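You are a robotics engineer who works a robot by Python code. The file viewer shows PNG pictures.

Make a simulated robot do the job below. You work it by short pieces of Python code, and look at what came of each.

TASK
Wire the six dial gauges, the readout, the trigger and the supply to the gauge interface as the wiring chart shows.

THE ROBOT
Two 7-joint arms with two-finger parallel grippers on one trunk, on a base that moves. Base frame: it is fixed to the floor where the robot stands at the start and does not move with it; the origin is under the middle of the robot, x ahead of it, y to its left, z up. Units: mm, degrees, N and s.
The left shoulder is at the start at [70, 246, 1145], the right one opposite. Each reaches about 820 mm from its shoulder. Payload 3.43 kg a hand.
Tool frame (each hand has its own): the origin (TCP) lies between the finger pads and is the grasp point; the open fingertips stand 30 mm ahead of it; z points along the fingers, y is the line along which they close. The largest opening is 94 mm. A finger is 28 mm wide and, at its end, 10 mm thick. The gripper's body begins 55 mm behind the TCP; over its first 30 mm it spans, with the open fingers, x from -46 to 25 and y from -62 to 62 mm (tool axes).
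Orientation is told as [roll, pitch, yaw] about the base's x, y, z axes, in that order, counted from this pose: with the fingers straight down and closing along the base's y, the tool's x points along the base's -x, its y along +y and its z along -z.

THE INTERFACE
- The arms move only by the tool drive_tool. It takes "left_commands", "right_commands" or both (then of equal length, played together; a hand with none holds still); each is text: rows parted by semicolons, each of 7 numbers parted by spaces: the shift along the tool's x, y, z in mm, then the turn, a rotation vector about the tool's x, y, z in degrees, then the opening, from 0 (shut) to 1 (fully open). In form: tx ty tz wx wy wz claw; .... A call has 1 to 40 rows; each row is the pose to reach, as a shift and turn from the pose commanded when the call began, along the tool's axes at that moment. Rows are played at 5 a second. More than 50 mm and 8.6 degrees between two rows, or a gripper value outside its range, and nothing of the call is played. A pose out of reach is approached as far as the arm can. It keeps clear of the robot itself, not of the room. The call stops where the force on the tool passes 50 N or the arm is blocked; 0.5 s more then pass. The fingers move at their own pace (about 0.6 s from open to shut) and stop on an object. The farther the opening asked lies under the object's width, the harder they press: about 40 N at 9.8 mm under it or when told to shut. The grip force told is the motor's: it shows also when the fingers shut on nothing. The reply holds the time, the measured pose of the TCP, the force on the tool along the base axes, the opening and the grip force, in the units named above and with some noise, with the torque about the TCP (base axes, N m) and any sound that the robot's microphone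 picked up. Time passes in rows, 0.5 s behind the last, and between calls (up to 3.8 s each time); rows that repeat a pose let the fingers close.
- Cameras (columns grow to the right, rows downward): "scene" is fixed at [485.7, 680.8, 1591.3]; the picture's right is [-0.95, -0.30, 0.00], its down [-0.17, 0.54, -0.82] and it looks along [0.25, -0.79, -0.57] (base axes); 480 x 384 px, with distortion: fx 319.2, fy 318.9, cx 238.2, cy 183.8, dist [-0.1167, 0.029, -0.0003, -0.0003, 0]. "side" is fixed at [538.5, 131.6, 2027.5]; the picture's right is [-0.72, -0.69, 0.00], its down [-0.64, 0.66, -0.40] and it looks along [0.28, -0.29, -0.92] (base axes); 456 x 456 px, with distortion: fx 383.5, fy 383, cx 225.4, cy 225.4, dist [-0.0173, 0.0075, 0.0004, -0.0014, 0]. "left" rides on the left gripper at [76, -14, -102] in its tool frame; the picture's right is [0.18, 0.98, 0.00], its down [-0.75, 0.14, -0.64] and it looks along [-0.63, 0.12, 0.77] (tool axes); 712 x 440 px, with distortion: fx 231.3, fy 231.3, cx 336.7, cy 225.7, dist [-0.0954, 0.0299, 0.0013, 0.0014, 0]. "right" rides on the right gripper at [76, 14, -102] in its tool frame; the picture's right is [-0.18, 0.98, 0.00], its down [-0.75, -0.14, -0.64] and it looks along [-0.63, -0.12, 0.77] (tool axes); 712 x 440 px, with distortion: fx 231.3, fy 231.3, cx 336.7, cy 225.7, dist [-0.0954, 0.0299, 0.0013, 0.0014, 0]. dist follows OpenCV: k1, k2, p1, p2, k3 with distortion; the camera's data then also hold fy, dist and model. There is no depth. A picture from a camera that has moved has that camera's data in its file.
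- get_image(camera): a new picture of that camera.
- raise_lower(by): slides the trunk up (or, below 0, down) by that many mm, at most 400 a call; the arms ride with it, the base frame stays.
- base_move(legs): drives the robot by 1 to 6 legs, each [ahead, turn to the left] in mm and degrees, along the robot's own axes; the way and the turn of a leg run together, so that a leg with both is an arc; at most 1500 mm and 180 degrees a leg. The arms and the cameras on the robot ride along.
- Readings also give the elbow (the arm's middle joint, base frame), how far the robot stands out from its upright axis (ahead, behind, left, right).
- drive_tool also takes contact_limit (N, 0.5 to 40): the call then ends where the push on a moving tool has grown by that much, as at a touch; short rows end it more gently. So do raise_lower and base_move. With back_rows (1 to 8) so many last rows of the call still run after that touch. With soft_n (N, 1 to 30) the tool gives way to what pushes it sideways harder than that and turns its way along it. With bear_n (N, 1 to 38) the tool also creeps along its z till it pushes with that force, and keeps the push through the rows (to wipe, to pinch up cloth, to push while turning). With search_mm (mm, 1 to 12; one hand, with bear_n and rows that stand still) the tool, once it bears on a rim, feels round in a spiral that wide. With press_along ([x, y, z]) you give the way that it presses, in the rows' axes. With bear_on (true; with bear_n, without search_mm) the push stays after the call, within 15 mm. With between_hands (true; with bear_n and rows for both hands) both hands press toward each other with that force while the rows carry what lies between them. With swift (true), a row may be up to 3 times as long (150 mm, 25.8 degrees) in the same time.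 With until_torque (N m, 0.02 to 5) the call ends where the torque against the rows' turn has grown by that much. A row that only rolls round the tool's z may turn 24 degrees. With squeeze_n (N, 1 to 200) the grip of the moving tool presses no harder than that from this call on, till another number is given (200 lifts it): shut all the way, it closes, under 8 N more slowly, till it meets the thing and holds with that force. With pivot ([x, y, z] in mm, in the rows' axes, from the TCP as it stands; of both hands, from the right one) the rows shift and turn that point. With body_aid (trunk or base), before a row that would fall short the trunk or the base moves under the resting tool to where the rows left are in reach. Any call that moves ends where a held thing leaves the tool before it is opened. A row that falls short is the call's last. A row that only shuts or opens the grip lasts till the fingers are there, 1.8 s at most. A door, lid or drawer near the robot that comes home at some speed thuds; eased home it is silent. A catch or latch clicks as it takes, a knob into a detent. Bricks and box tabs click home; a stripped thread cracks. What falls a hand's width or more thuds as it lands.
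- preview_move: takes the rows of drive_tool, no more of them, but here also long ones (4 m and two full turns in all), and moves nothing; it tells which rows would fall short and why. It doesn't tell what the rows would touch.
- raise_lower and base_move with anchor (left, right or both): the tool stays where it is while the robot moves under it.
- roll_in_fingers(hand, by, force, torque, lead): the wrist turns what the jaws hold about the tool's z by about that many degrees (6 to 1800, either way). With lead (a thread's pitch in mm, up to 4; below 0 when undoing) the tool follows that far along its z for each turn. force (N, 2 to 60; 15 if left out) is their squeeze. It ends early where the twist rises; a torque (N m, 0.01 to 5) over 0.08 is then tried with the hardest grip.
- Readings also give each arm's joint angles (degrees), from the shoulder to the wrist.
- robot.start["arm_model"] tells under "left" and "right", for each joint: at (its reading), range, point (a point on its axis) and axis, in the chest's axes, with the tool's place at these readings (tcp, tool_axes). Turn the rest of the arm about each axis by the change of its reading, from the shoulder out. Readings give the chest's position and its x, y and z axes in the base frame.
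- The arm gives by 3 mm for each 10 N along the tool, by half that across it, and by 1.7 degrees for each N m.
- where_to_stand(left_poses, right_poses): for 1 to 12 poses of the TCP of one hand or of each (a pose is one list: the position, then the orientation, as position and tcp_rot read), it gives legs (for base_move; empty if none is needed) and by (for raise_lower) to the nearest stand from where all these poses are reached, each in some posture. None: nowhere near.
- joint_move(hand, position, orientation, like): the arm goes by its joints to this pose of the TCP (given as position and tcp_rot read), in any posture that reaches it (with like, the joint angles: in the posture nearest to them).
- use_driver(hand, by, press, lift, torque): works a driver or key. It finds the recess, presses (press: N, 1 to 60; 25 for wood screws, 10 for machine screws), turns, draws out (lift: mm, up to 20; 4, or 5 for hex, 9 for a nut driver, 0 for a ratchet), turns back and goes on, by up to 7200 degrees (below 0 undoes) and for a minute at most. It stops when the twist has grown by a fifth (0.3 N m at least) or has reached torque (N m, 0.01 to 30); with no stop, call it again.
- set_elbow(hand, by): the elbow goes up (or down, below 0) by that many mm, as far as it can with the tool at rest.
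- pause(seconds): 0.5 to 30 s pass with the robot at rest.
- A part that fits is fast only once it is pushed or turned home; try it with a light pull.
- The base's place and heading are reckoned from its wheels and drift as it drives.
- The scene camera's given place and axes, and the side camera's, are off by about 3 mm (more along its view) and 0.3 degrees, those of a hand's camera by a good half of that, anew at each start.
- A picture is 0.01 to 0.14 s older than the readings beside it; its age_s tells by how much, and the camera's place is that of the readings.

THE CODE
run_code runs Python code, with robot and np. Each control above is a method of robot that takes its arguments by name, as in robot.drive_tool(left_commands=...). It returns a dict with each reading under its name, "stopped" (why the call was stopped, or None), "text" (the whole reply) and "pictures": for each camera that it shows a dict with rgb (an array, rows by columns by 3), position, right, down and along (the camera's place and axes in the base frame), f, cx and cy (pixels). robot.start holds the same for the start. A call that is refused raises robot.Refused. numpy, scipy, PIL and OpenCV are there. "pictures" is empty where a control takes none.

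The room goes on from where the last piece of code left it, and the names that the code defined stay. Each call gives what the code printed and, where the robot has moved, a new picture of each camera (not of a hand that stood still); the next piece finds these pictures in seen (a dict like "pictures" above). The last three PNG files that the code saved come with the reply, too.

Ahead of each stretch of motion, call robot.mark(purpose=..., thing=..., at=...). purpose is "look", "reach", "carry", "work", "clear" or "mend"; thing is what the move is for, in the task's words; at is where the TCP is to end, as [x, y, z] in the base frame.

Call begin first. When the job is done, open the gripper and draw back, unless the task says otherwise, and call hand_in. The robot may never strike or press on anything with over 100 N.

Request:
begin()

```text
The code runs in /workdir/runs/start0.
time: 0.0
left_position: [573.3, 84.1, 1240.7]
left_tcp_rot: [0.0, 0.1, 0.1]
left_contact_force: [0.5, -0.9, 0.6]
left_wrist_torque: [0.03, -0.02, -0.01]
left_gripper_width: 93.8
left_grasp_force: 0.0
left_joint angles: [141.9, -7.2, 23.2, 43.7, 33.1, -121.8, 63.3]
left_elbow: [269.8, 197.9, 1354.1]
right_position: [364.1, -218.7, 1256.8]
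right_tcp_rot: [0.0, -0.1, 0.0]
right_contact_force: [-0.1, 0.5, -0.6]
right_wrist_torque: [0.03, -0.02, -0.03]
right_gripper_width: 94.0
right_grasp_force: 0.0
right_joint angles: [169.6, 46.2, 49.4, 106.6, 7.7, -127.7, 92.0]
right_elbow: [127.4, -438.6, 1354.4]
trunk travel left (down, up): [-725.0, 115.0]
robot x, y, heading: [1.8, -2.3, 0.0]
stands out: [632.0, 272.0, 309.0, 519.0]
chest position: [0.3, -0.3, 1145.1]
chest axes: [[1.0, 0.0, -0.0001], [0.0, 1.0, 0.0001], [0.0001, -0.0001, 1.0]]
at 0 s; pictures: scene, right, left, side
```

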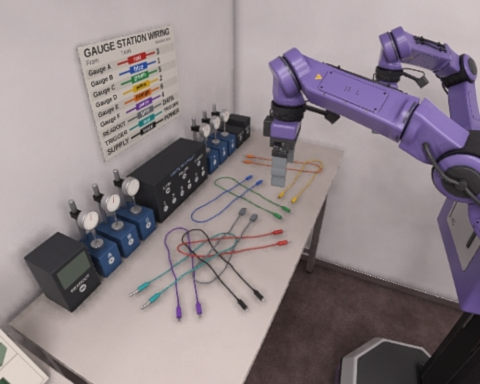

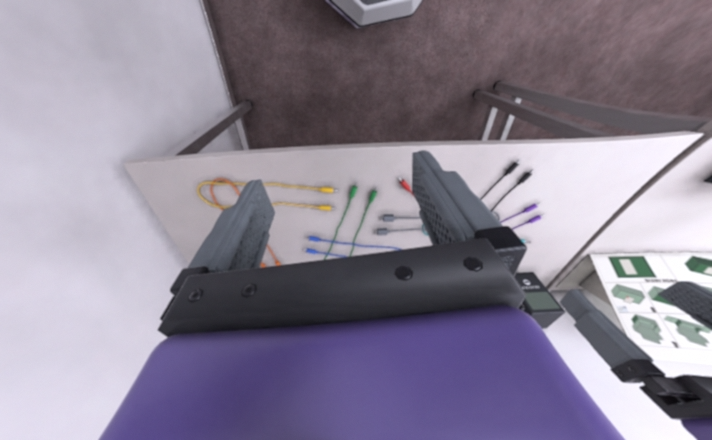

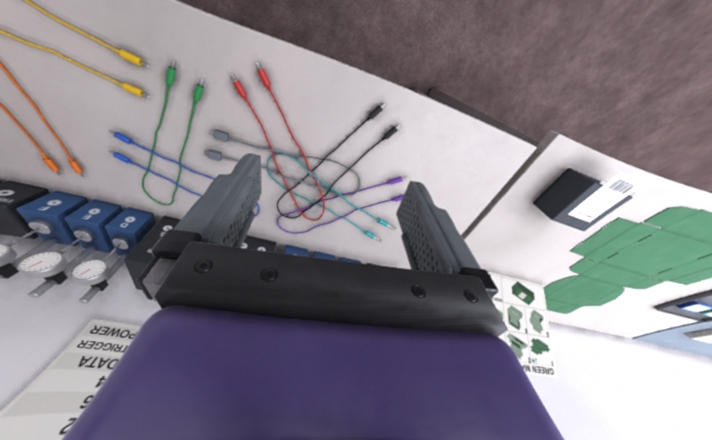

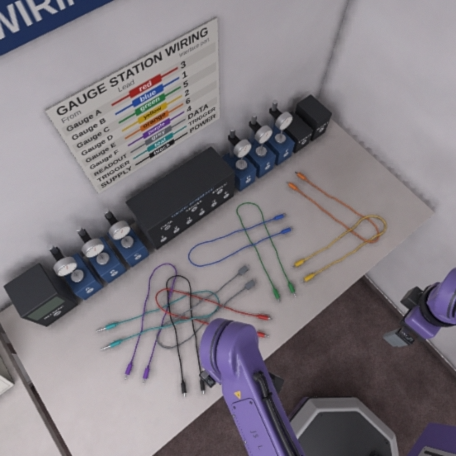

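```python
from PIL import Image
import cv2, json
print(robot.start.keys())
for k,v in robot.start['pictures'].items():
    print(k,{a:(b if a!='rgb' else b.shape) for a,b in v.items()})
print(robot.start['arm_model'])
def up(img,box,s,name):
    x0,y0,x1,y1=box
    im=Image.fromarray(img[y0:y1,x0:x1]).resize(((x1-x0)*s,(y1-y0)*s),Image.BICUBIC)
    im.save(name)
P=robot.start['pictures']
up(P['side']['rgb'],(30,0,250,220),5,'a.png')
up(P['side']['rgb'],(0,80,456,420),3,'b.png')
up(P['scene']['rgb'],(0,0,360,384),3,'c.png')
```

```text
dict_keys(['stopped', 'text', 'time', 'left_position', 'left_tcp_rot', 'left_contact_force', 'left_wrist_torque', 'left_gripper_width', 'left_grasp_force', 'left_joint angles', 'left_elbow', 'right_position', 'right_tcp_rot', 'right_contact_force', 'right_wrist_torque', 'right_gripper_width', 'right_grasp_force', 'right_joint angles', 'right_elbow', 'trunk travel left (down, up)', 'robot x, y, heading', 'stands out', 'chest position', 'chest axes', 'pictures', 'arm_model'])
scene {'position': array([ 485.7,  680.8, 1591.3]), 'right': array([-0.9526, -0.3042,  0.    ]), 'down': array([-0.1721,  0.5389, -0.8246]), 'along': array([ 0.2508, -0.7855, -0.5657]), 'f': 319.2, 'cx': 238.2, 'cy': 183.8, 'fy': 318.9, 'dist': array([-0.1167,  0.029 , -0.0003, -0.0003,  0.    ]), 'model': 'radial', 'age_s': 0.047, 'rgb': (384, 480, 3)}
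right {'position': array([ 287.2, -204.5, 1358.9]), 'right': array([0.1827, 0.9832, 0.0015]), 'down': array([ 0.7533, -0.1409,  0.6424]), 'along': array([ 0.6318, -0.1163, -0.7664]), 'f': 231.3, 'cx': 336.7, 'cy': 225.7, 'fy': 231.3, 'dist': array([-0.0954,  0.0299,  0.0013,  0.0014,  0.    ]), 'model': 'radial', 'age_s': 0.039, 'rgb': (440, 712, 3)}
left {'position': array([ 497.5,   69.4, 1342.8]), 'right': array([-1.841e-01,  9.829e-01,  5.000e-04]), 'down': array([0.754 , 0.1409, 0.6417]), 'along': array([ 0.6306,  0.1186, -0.767 ]), 'f': 231.3, 'cx': 336.7, 'cy': 225.7, 'fy': 231.3, 'dist': array([-0.0954,  0.0299,  0.0013,  0.0014,  0.    ]), 'model': 'radial', 'age_s': 0.02, 'rgb': (440, 712, 3)}
side {'position': array([ 538.5,  131.6, 2027.5]), 'right': array([-0.7195, -0.6945,  0.    ]), 'down': array([-0.6372,  0.6601, -0.3977]), 'along': array([ 0.2762, -0.2861, -0.9175]), 'f': 383.5, 'cx': 225.4, 'cy': 225.4, 'fy': 383.0, 'dist': array([-0.0173,  0.0075,  0.0004, -0.0014,  0.    ]), 'model': 'radial', 'age_s': 0.055, 'rgb': (456, 456, 3)}
{'left': {'at': [141.9, -7.16, 23.15, 43.74, 33.09, -121.8, 63.29], 'range': [[-66.0, 170.0], [-23.0, 147.0], [-147.0, 147.0], [2.0, 144.0], [-164.0, 164.0], [-164.0, 164.0], [-172.0, 172.0]], 'point': [[69.8, 177.2, 0.1], [69.8, 246.4, 0.1], [123.0, 235.6, 67.9], [267.6, 198.7, 208.2], [364.0, 166.0, 252.7], [573.6, 84.2, 285.8], [573.6, 84.2, 230.8]], 'axis': [[0.0, -1.0, 0.0001], [-0.787, 0.0001, 0.6169], [-0.6121, 0.1246, -0.7809], [0.3802, 0.9123, -0.1524], [-0.9216, 0.3598, -0.1453], [-0.7735, -0.3893, 0.5001], [-0.0003, 0.0003, 1.0]], 'slides': [False, False, False, False, False, False, False], 'tcp': [573.7, 84.2, 95.8], 'tool_axes': [[-1.0, -0.0002, -0.0003], [-0.0002, 1.0, -0.0003], [0.0003, -0.0003, -1.0]]}, 'right':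 {'at': [169.6, 46.22, 49.36, 106.57, 7.73, -127.74, 92.02], 'range': [[-66.0, 170.0], [-23.0, 147.0], [-147.0, 147.0], [2.0, 144.0], [-164.0, 164.0], [-164.0, 164.0], [-172.0, 172.0]], 'point': [[69.8, -176.9, 0.1], [69.8, -246.2, 0.1], [80.7, -308.9, 59.2], [127.9, -439.6, 209.7], [209.8, -379.8, 255.0], [362.9, -218.5, 302.7], [362.9, -218.4, 247.7]], 'axis': [[0.0, -1.0, 0.0001], [0.9836, 0.0, -0.1804], [0.1248, -0.7219, 0.6806], [-0.6616, 0.4507, 0.5993], [0.6731, 0.7092, 0.2097], [0.8658, 0.0312, -0.4994], [0.0009, 0.0005, -1.0]], 'slides': [False, False, False, False, False, False, False], 'tcp': [363.0, -218.4, 112.7], 'tool_axes': [[-1.0, -0.0005, -0.0009], [-0.0005, 1.0, 0.0005], [0.0009, 0.0005, -1.0]]}}
at 0 s; pictures: a.png, b.png, c.png
```

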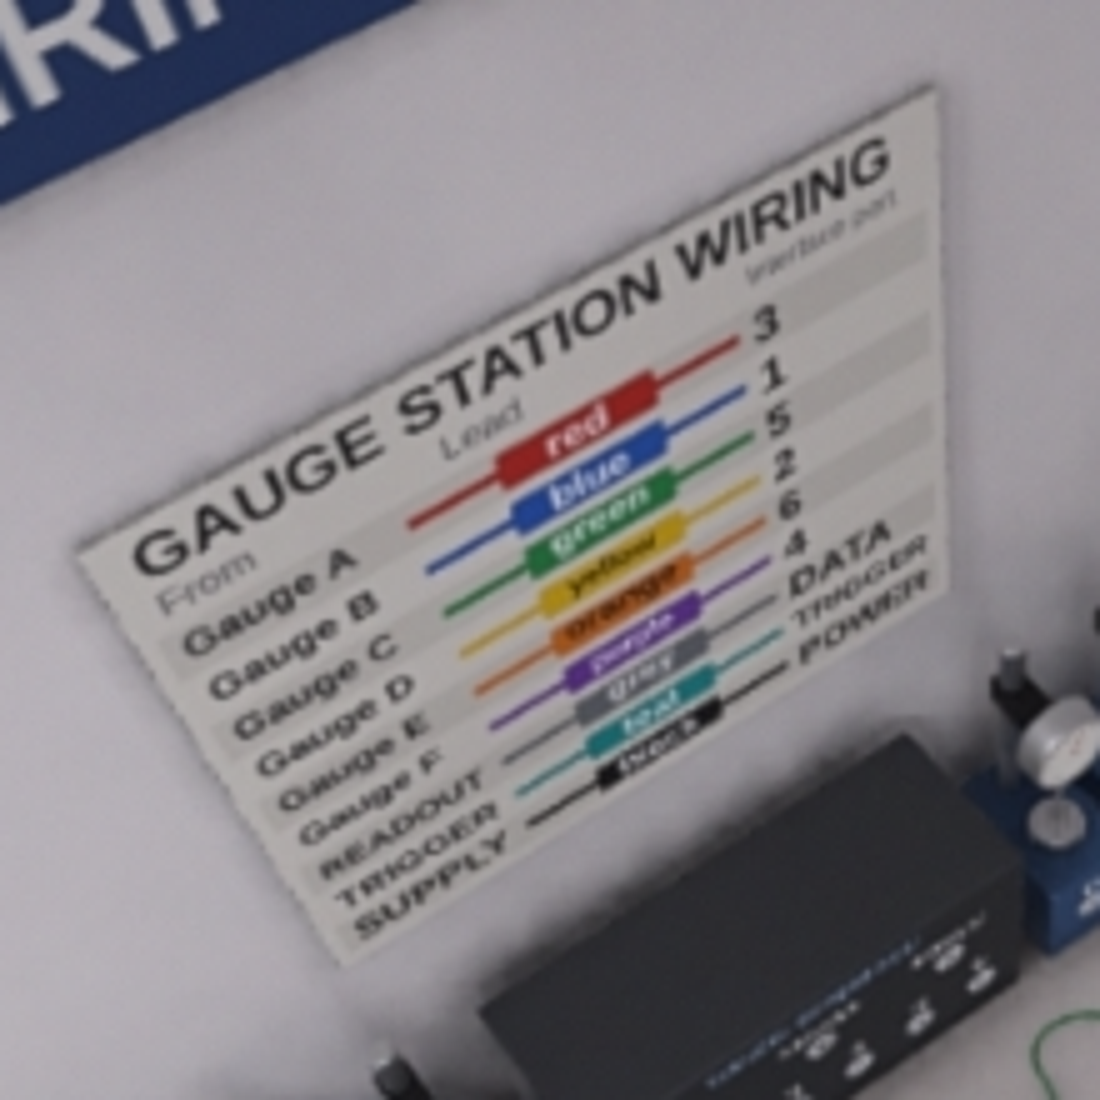

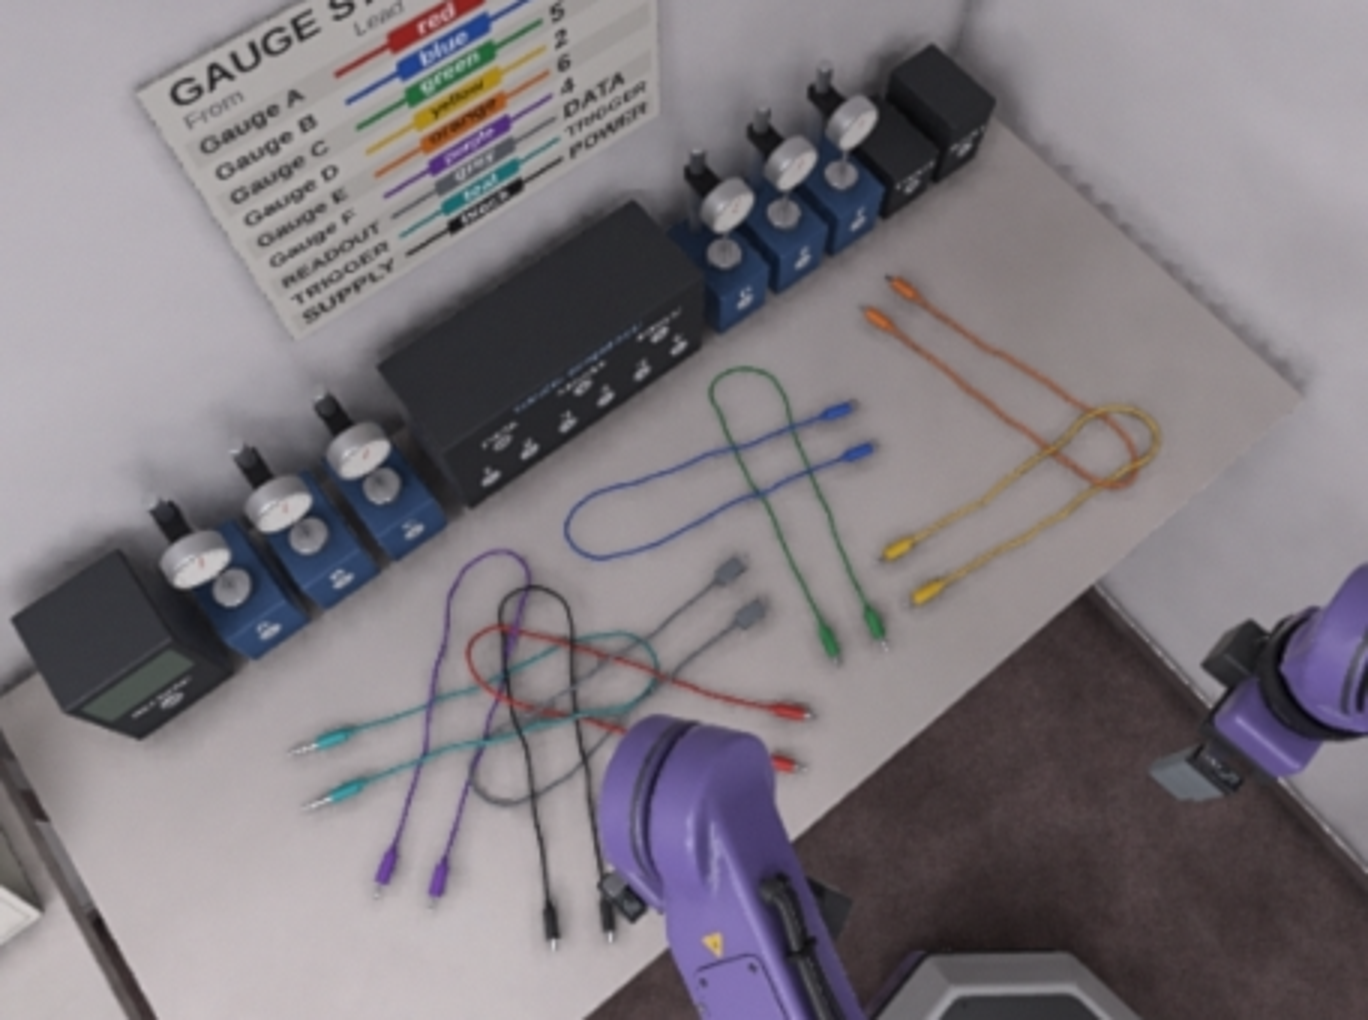

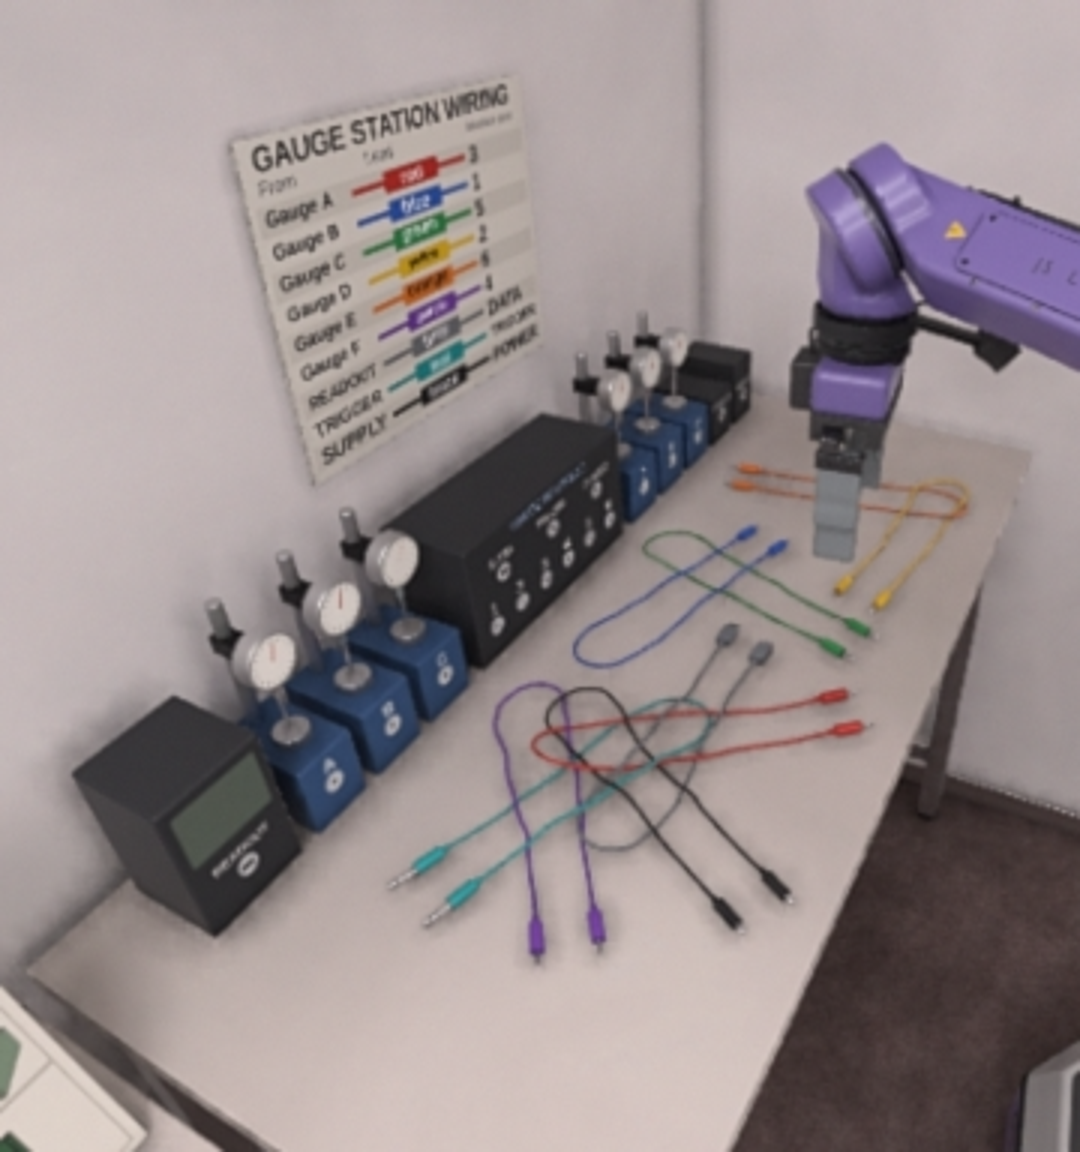

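```python
from scipy.spatial.transform import Rotation as Rot
from scipy.optimize import least_squares
np.set_printoptions(precision=2,suppress=True,linewidth=150)
r=robot.get_image(camera='side')
print(r.keys()); print(r['text'])
def grab(cam,n=6):
    acc=None
    for i in range(n):
        r=robot.get_image(camera=cam)
        p=r['pictures'][cam]
        acc=p['rgb'].astype(float) if acc is None else acc+p['rgb']
    p=dict(p); p['rgb']=np.clip(acc/n+.5,0,255).astype(np.uint8); p['f32']=(acc/n).astype(np.float32)
    return p
def KD(p):
    return np.array([[p['f'],0,p['cx']],[0,p.get('fy',p['f']),p['cy']],[0,0,1.]]),np.array(p['dist'],float)
def RC(p):
    R=np.array([p['right'],p['down'],p['along']],float)
    u,s,vt=np.linalg.svd(R); return u@vt
def proj(p,X):
    X=np.atleast_2d(np.array(X,float)); c=(X-p['position'])@RC(p).T
    x=c[:,0]/c[:,2]; y=c[:,1]/c[:,2]; k1,k2,p1,p2,k3=p['dist']
    r2=x*x+y*y; d=1+k1*r2+k2*r2*r2+k3*r2**3
    xd=x*d+2*p1*x*y+p2*(r2+2*x*x); yd=y*d+p1*(r2+2*y*y)+2*p2*x*y
    return np.stack([xd*p['f']+p['cx'],yd*p.get('fy',p['f'])+p['cy']],1)
def ray(p,uv):
    K,D=KD(p)
    n=cv2.undistortPointsIter(np.array(uv,float).reshape(-1,1,2),K,D,None,None,(3,100,1e-9)).reshape(-1,2)
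    d=np.c_[n,np.ones(len(n))]@RC(p)
    d/=np.linalg.norm(d,axis=1)[:,None]
    return d[0] if np.ndim(uv)==1 else d
def onz(p,uv,z):
    d=ray(p,uv); return p['position']+d*((z-p['position'][2])/d[...,2])[...,None]
def onplane(p,uv,P0,n):
    d=ray(p,uv); return p['position']+d*(((np.array(P0)-p['position'])@n)/(d@n))[...,None]
def tri(obs):
    A=np.zeros((3,3)); b=np.zeros(3)
    for p,uv in obs:
        d=ray(p,uv); M=np.eye(3)-np.outer(d,d); A+=M; b+=M@p['position']
    X=np.linalg.solve(A,b)
    return X,[np.linalg.norm(np.cross(X-p['position'],ray(p,uv))) for p,uv in obs]
S0={c:grab(c,8) for c in ['side','scene','left','right']}
print(robot.get_image(camera='side')['text'])
up(S0['left']['rgb'],(0,0,440,320),3,'a.png')
up(S0['side']['rgb'],(80,250,290,410),6,'b.png')
up(S0['scene']['rgb'],(115,195,300,330),7,'c.png')
```

```text
dict_keys(['stopped', 'text', 'taken', 'pictures'])
taken
taken
at 0 s; pictures: a.png, b.png, c.png
```

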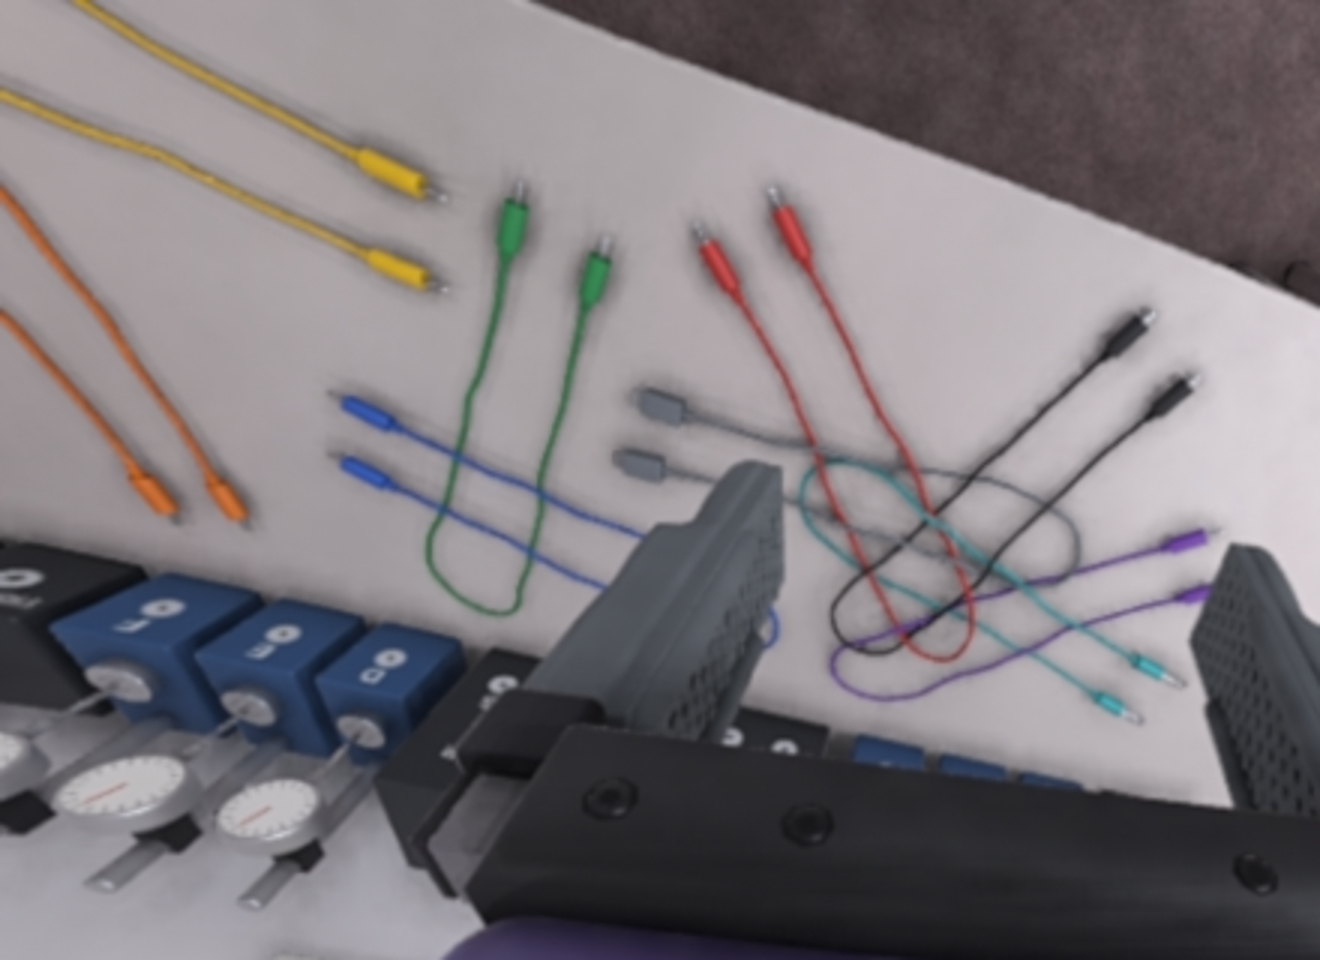

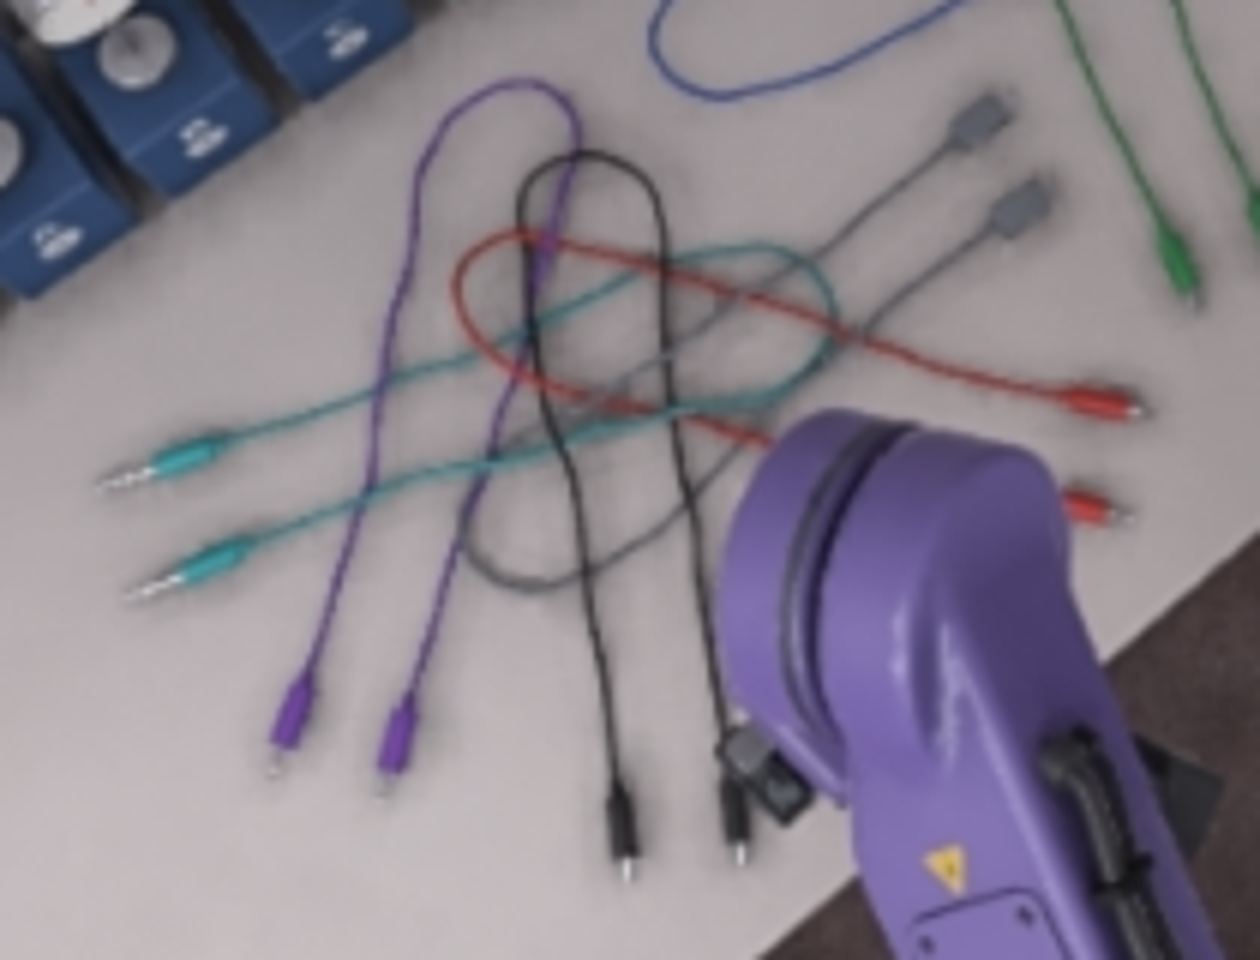

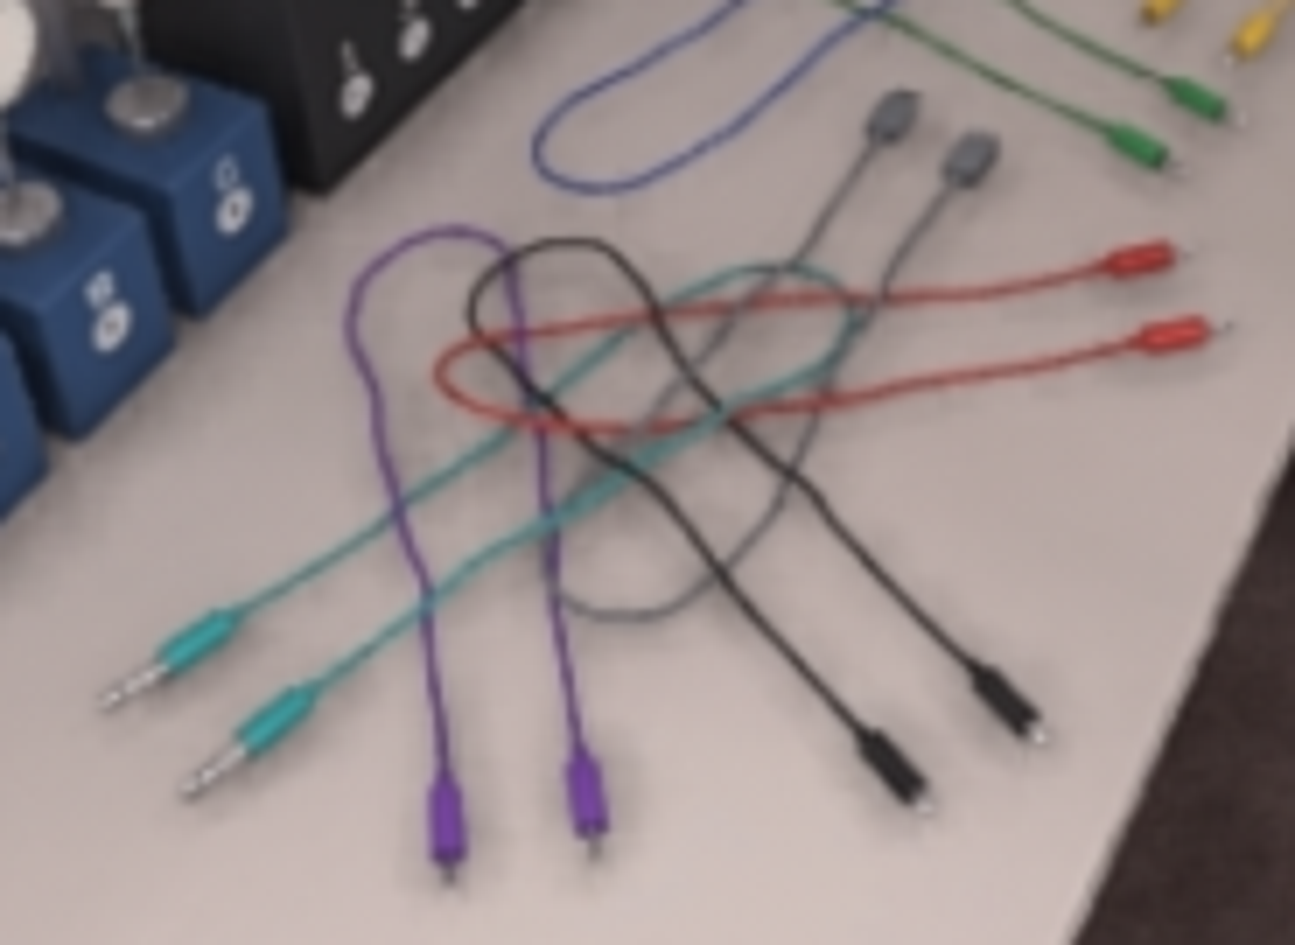

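```python
def Z(x0,y0,s,X,Y): return (x0+X/s-.5,y0+Y/s-.5)
L=lambda X,Y:(S0['left'],Z(0,0,3,X,Y))
SD=lambda X,Y:(S0['side'],Z(0,80,3,X,Y))
SD2=lambda X,Y:(S0['side'],Z(80,250,6,X,Y))
SC=lambda X,Y:(S0['scene'],Z(0,0,3,X,Y))
SC2=lambda X,Y:(S0['scene'],Z(115,195,7,X,Y))
pts={'g1':[L(512,228),SD(875,622),SC2(1197,100)],'g2':[L(595,278),SD(828,640),SC2(1137,146)],
'r1':[L(718,266),SD2(1098,402),SC2(1140,260)],'k1':[L(1168,398),SD2(622,822),SC2(893,768)],
't1':[L(1110,703),SD2(188,458),SC2(197,642)],'y1':[L(398,269),SD(899,549),SC(844,584)],
'o1':[L(226,499),SD(878,319),SC(743,486)],'gr1':[L(643,465),SD2(980,122),SC2(893,117)],
'F':[L(164,608),SD(859,224),SC(698,438)],'E':[L(284,634),SD(803,264),SC(672,462)],'D':[L(390,658),SD(745,304),SC(644,490)],
'A':[SD(268,633),SC(335,779)],'B':[SD(342,581),SC(393,722)],'C':[SD(413,530),SC(445,675)],'RO':[SD(171,701),SC(248,864)],
'1':[SD(490,480),SC(497,625)],'2':[SD(529,452),SC(522,601)],'3':[SD(568,425),SC(546,579)],'4':[SD(605,399),SC(568,558)],'5':[SD(642,373),SC(590,538)],'6':[SD(679,347),SC(610,520)],
'DATA':[SD(503,442),SC(504,571)],'TRIG':[SD(583,387),SC(553,528)],'PWR':[SD(659,333),SC(596,489)],
'box bl':[SD(472,505),SC(480,668)],'box tl':[SD(447,446),SC(465,557)],'box tr':[SD(703,274),SC(617,428)],'box back tl':[SD(380,368),SC(383,525)],
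'table corner':[SD(1305,400),SC(1030,453)]}
for k,v in pts.items():
    X,e=tri(v); print(k,X,np.array(e))
```

```text
g1 [ 595.44 -222.17  867.98] [2.54 2.47 0.89]
g2 [ 616.88 -174.37  869.8 ] [3.47 3.43 1.09]
r1 [598.08 -94.51 869.5 ] [3.29 3.41 0.45]
k1 [628.42 203.08 865.2 ] [2.85 3.66 1.29]
t1 [904.14 237.75 868.13] [3.25 2.31 2.21]
y1 [ 628.34 -298.05  872.54] [2.23 1.75 1.2 ]
o1 [ 821.54 -497.58  869.57] [2.66 3.35 2.04]
gr1 [ 739.65 -159.14  869.6 ] [2.92 2.75 1.38]
F [ 911.48 -559.56  904.84] [1.54 1.58 1.21]
E [ 921.95 -473.27  906.38] [1.97 1.59 1.28]
D [ 934.22 -390.48  904.34] [2.14 2.4  0.38]
A [1014.37  213.77  917.33] [2.14 2.14]
B [1003.43  129.76  917.74] [1.72 1.72]
C [995.34  44.69 911.33] [2.24 2.24]
RO [1031.54  320.84  912.28] [1.42 1.42]
1 [979.47 -46.1  914.27] [1.02 1.02]
2 [973.47 -95.88 913.83] [1.14 1.14]
3 [ 967.01 -146.17  912.35] [1.16 1.16]
4 [ 960.4  -194.82  912.57] [1.21 1.21]
5 [ 953.15 -244.58  912.68] [1.81 1.81]
6 [ 947.45 -296.4   909.77] [1.85 1.85]
DATA [977.34 -73.57 971.42] [1.32 1.32]
TRIG [ 963.97 -171.76  970.79] [1.36 1.36]
PWR [ 951.27 -270.07  971.73] [1.68 1.68]
box bl [992.64 -20.29 867.01] [0.82 0.82]
box tl [ 991.64  -24.58 1020.03] [2.02 2.02]
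box tr [ 942.31 -325.87 1032.63] [2.02 2.02]
box back tl [1093.78  -31.22 1036.06] [0.79 0.79]
table corner [ 412.92 -756.06  862.89] [0.22 0.22]
at 0 s; pictures: none, as the robot has not moved
```

```python
from PIL import ImageDraw
def ortho(p,z,xr=(400,1150),yr=(-780,480),s=1.0,grid=100):
    xs=np.arange(xr[1],xr[0],-1/s); ys=np.arange(yr[1],yr[0],-1/s)
    YY,XX=np.meshgrid(ys,xs)
    X=np.stack([XX.ravel(),YY.ravel(),np.full(XX.size,z)],1)
    uv=proj(p,X); c=(X-p['position'])@RC(p).T
    bad=(c[:,2]<1)|(np.hypot(c[:,0],c[:,1])>2.4*c[:,2]); uv[bad]=-10
    im=cv2.remap(p['rgb'],uv[:,0].reshape(XX.shape).astype(np.float32),uv[:,1].reshape(XX.shape).astype(np.float32),cv2.INTER_CUBIC)
    im=Image.fromarray(im); d=ImageDraw.Draw(im,'RGBA')
    if grid:
        for x in np.arange(np.ceil(xr[0]/grid)*grid,xr[1],grid):
            d.line([(0,(xr[1]-x)*s),(im.width,(xr[1]-x)*s)],fill=(255,255,0,70)); d.text((2,(xr[1]-x)*s),str(int(x)),fill=(0,0,0,255))
        for y in np.arange(np.ceil(yr[0]/grid)*grid,yr[1],grid):
            d.line([((yr[1]-y)*s,0),((yr[1]-y)*s,im.height)],fill=(255,255,0,70)); d.text(((yr[1]-y)*s+2,im.height-12),str(int(y)),fill=(255,0,0,255))
    return im
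ortho(S0['side'],868).save('a.png'); ortho(S0['scene'],868).save('b.png'); ortho(S0['left'],868).save('c.png')
```

```text
at 0 s; pictures: a.png, b.png, c.png
```

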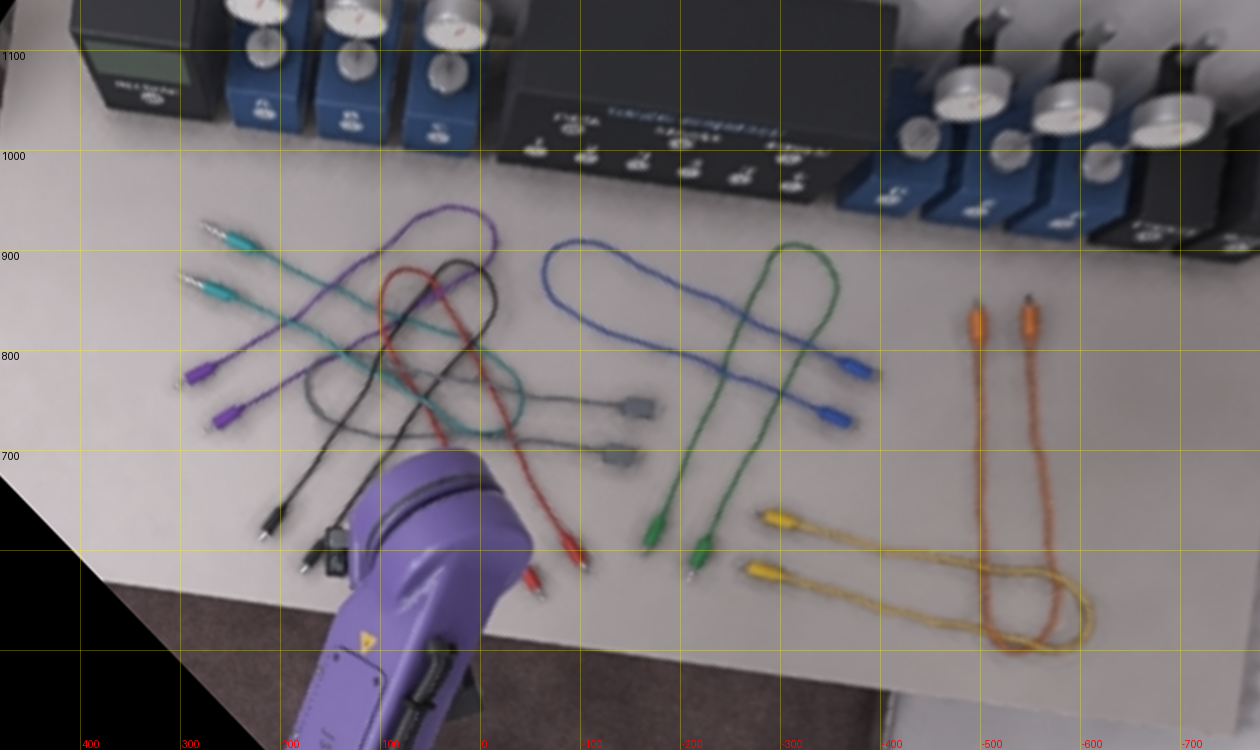

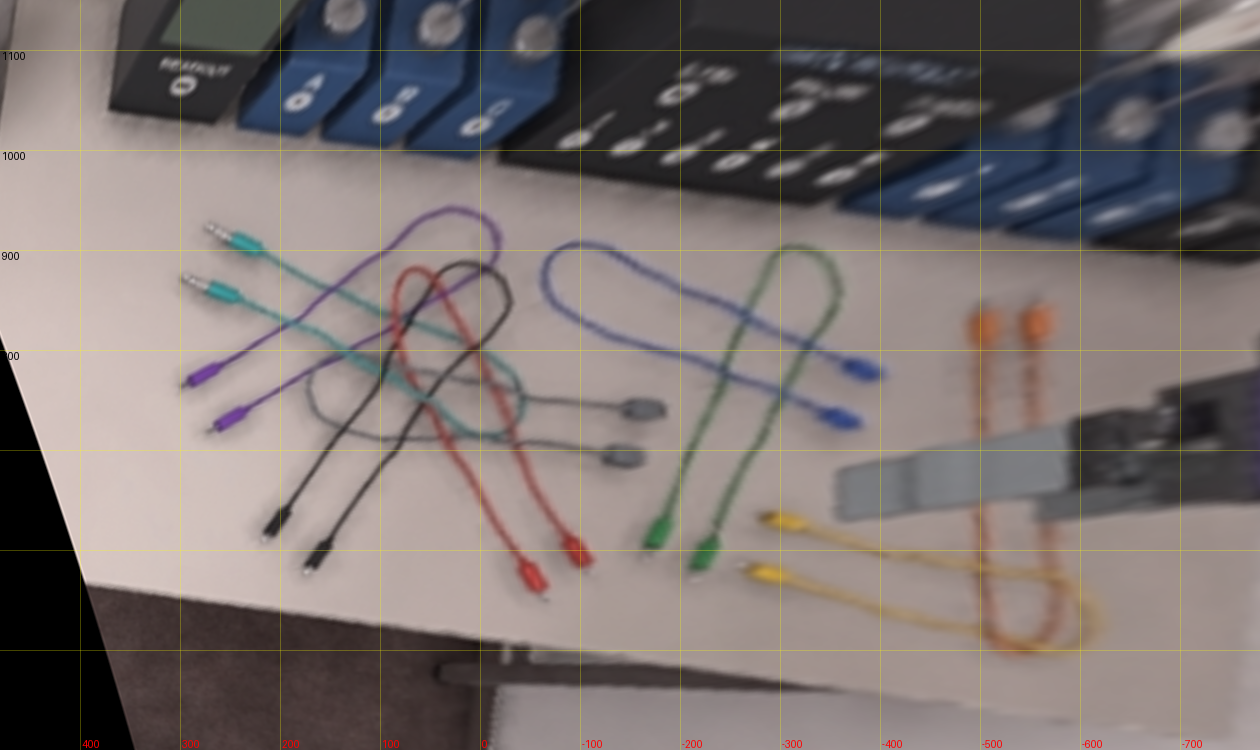

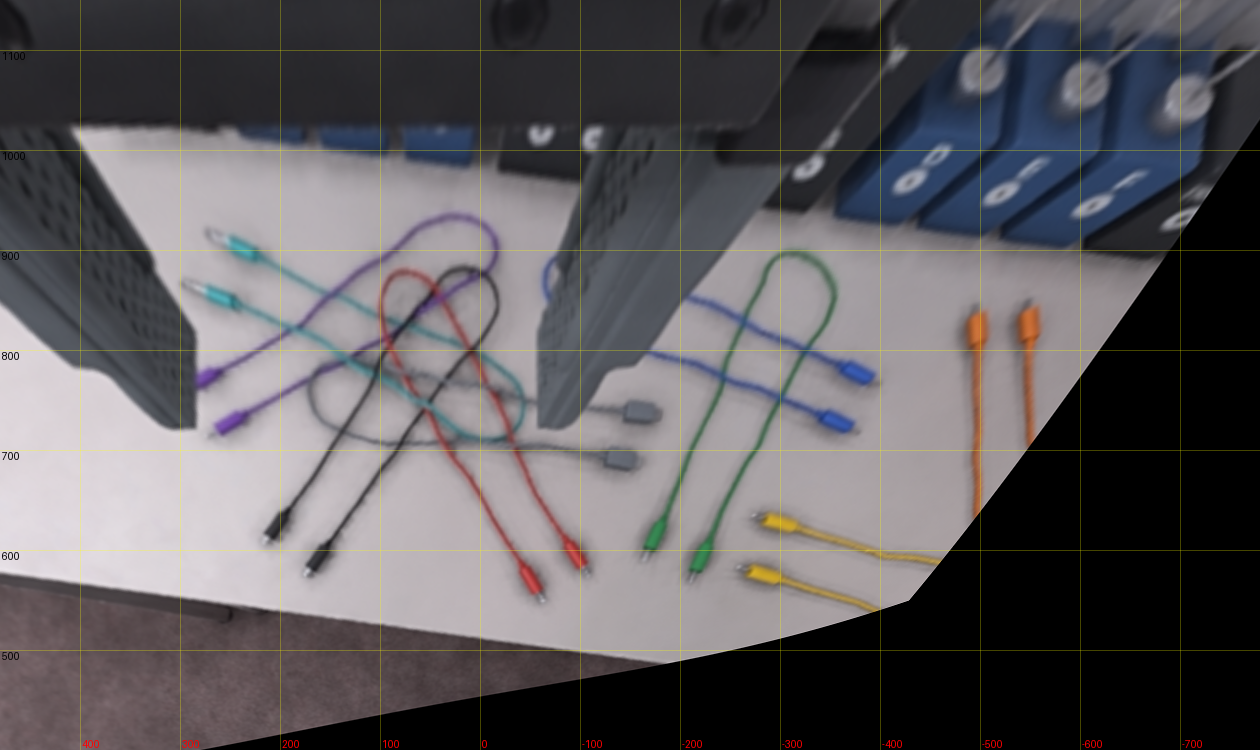

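```python
import time
ang=np.radians(-7.4); nU=np.array([np.cos(ang),np.sin(ang),0]); nV=np.array([-np.sin(ang),np.cos(ang),0]); nZ=np.array([0,0,1.])
def W(u,v,z): return u*nU+v*nV+z*nZ
def UV(X): X=np.array(X,float); return np.array([X@nU,X@nV,X[...,2]]).T
for k,v in pts.items(): print(k,UV(tri(v)[0]))
def warp(p,O,a,b,w,h,s):
    ii,jj=np.meshgrid(np.arange(int(w*s))/s,np.arange(int(h*s))/s)
    X=O+ii.reshape(-1,1)*a+jj.reshape(-1,1)*b
    uv=proj(p,X); c=(X-p['position'])@RC(p).T
    bad=(c[:,2]<1)|(np.hypot(c[:,0],c[:,1])>2.4*c[:,2]); uv[bad]=-10
    return cv2.remap(p['rgb'],uv[:,0].reshape(ii.shape).astype(np.float32),uv[:,1].reshape(ii.shape).astype(np.float32),cv2.INTER_CUBIC)
ims=[warp(S0[c],W(978,560,1060),-nV,-nZ,1260,220,1.2) for c in ['side','scene','left']]
Image.fromarray(np.vstack(ims)).save('a.png')
up(S0['right']['rgb'],(100,0,712,330),2,'b.png')
up(S0['scene']['rgb'],(240,0,480,384),3,'c.png')
```

```text
g1 [ 619.09 -143.63  867.98]
g2 [634.2  -93.47 869.8 ]
r1 [605.27 -16.7  869.5 ]
k1 [597.03 282.33 865.2 ]
t1 [865.99 352.22 868.13]
y1 [ 661.49 -214.64  872.54]
o1 [ 878.78 -387.62  869.57]
gr1 [753.98 -62.55 869.6 ]
F [ 975.95 -437.5   904.84]
E [ 975.22 -350.59  906.38]
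D [ 976.73 -266.9   904.34]
A [978.39 342.64 917.33]
B [978.36 257.91 917.74]
C [981.3  172.52 911.33]
RO [981.63 451.03 912.28]
1 [977.25  80.44 914.27]
2 [977.71  30.3  913.83]
3 [977.78 -20.4  912.35]
4 [977.49 -69.5  912.57]
5 [ 976.71 -119.78  912.68]
6 [ 977.73 -171.9   909.77]
DATA [978.68  52.92 971.42]
TRIG [978.06 -46.18 970.79]
PWR [ 978.13 -145.3   971.73]
box bl [986.99 107.73 867.01]
box tl [ 986.54  103.35 1020.03]
box tr [ 976.43 -201.79 1032.63]
box back tl [1088.69  109.91 1036.06]
table corner [ 506.86 -696.58  862.89]
at 0 s; pictures: a.png, b.png, c.png
```

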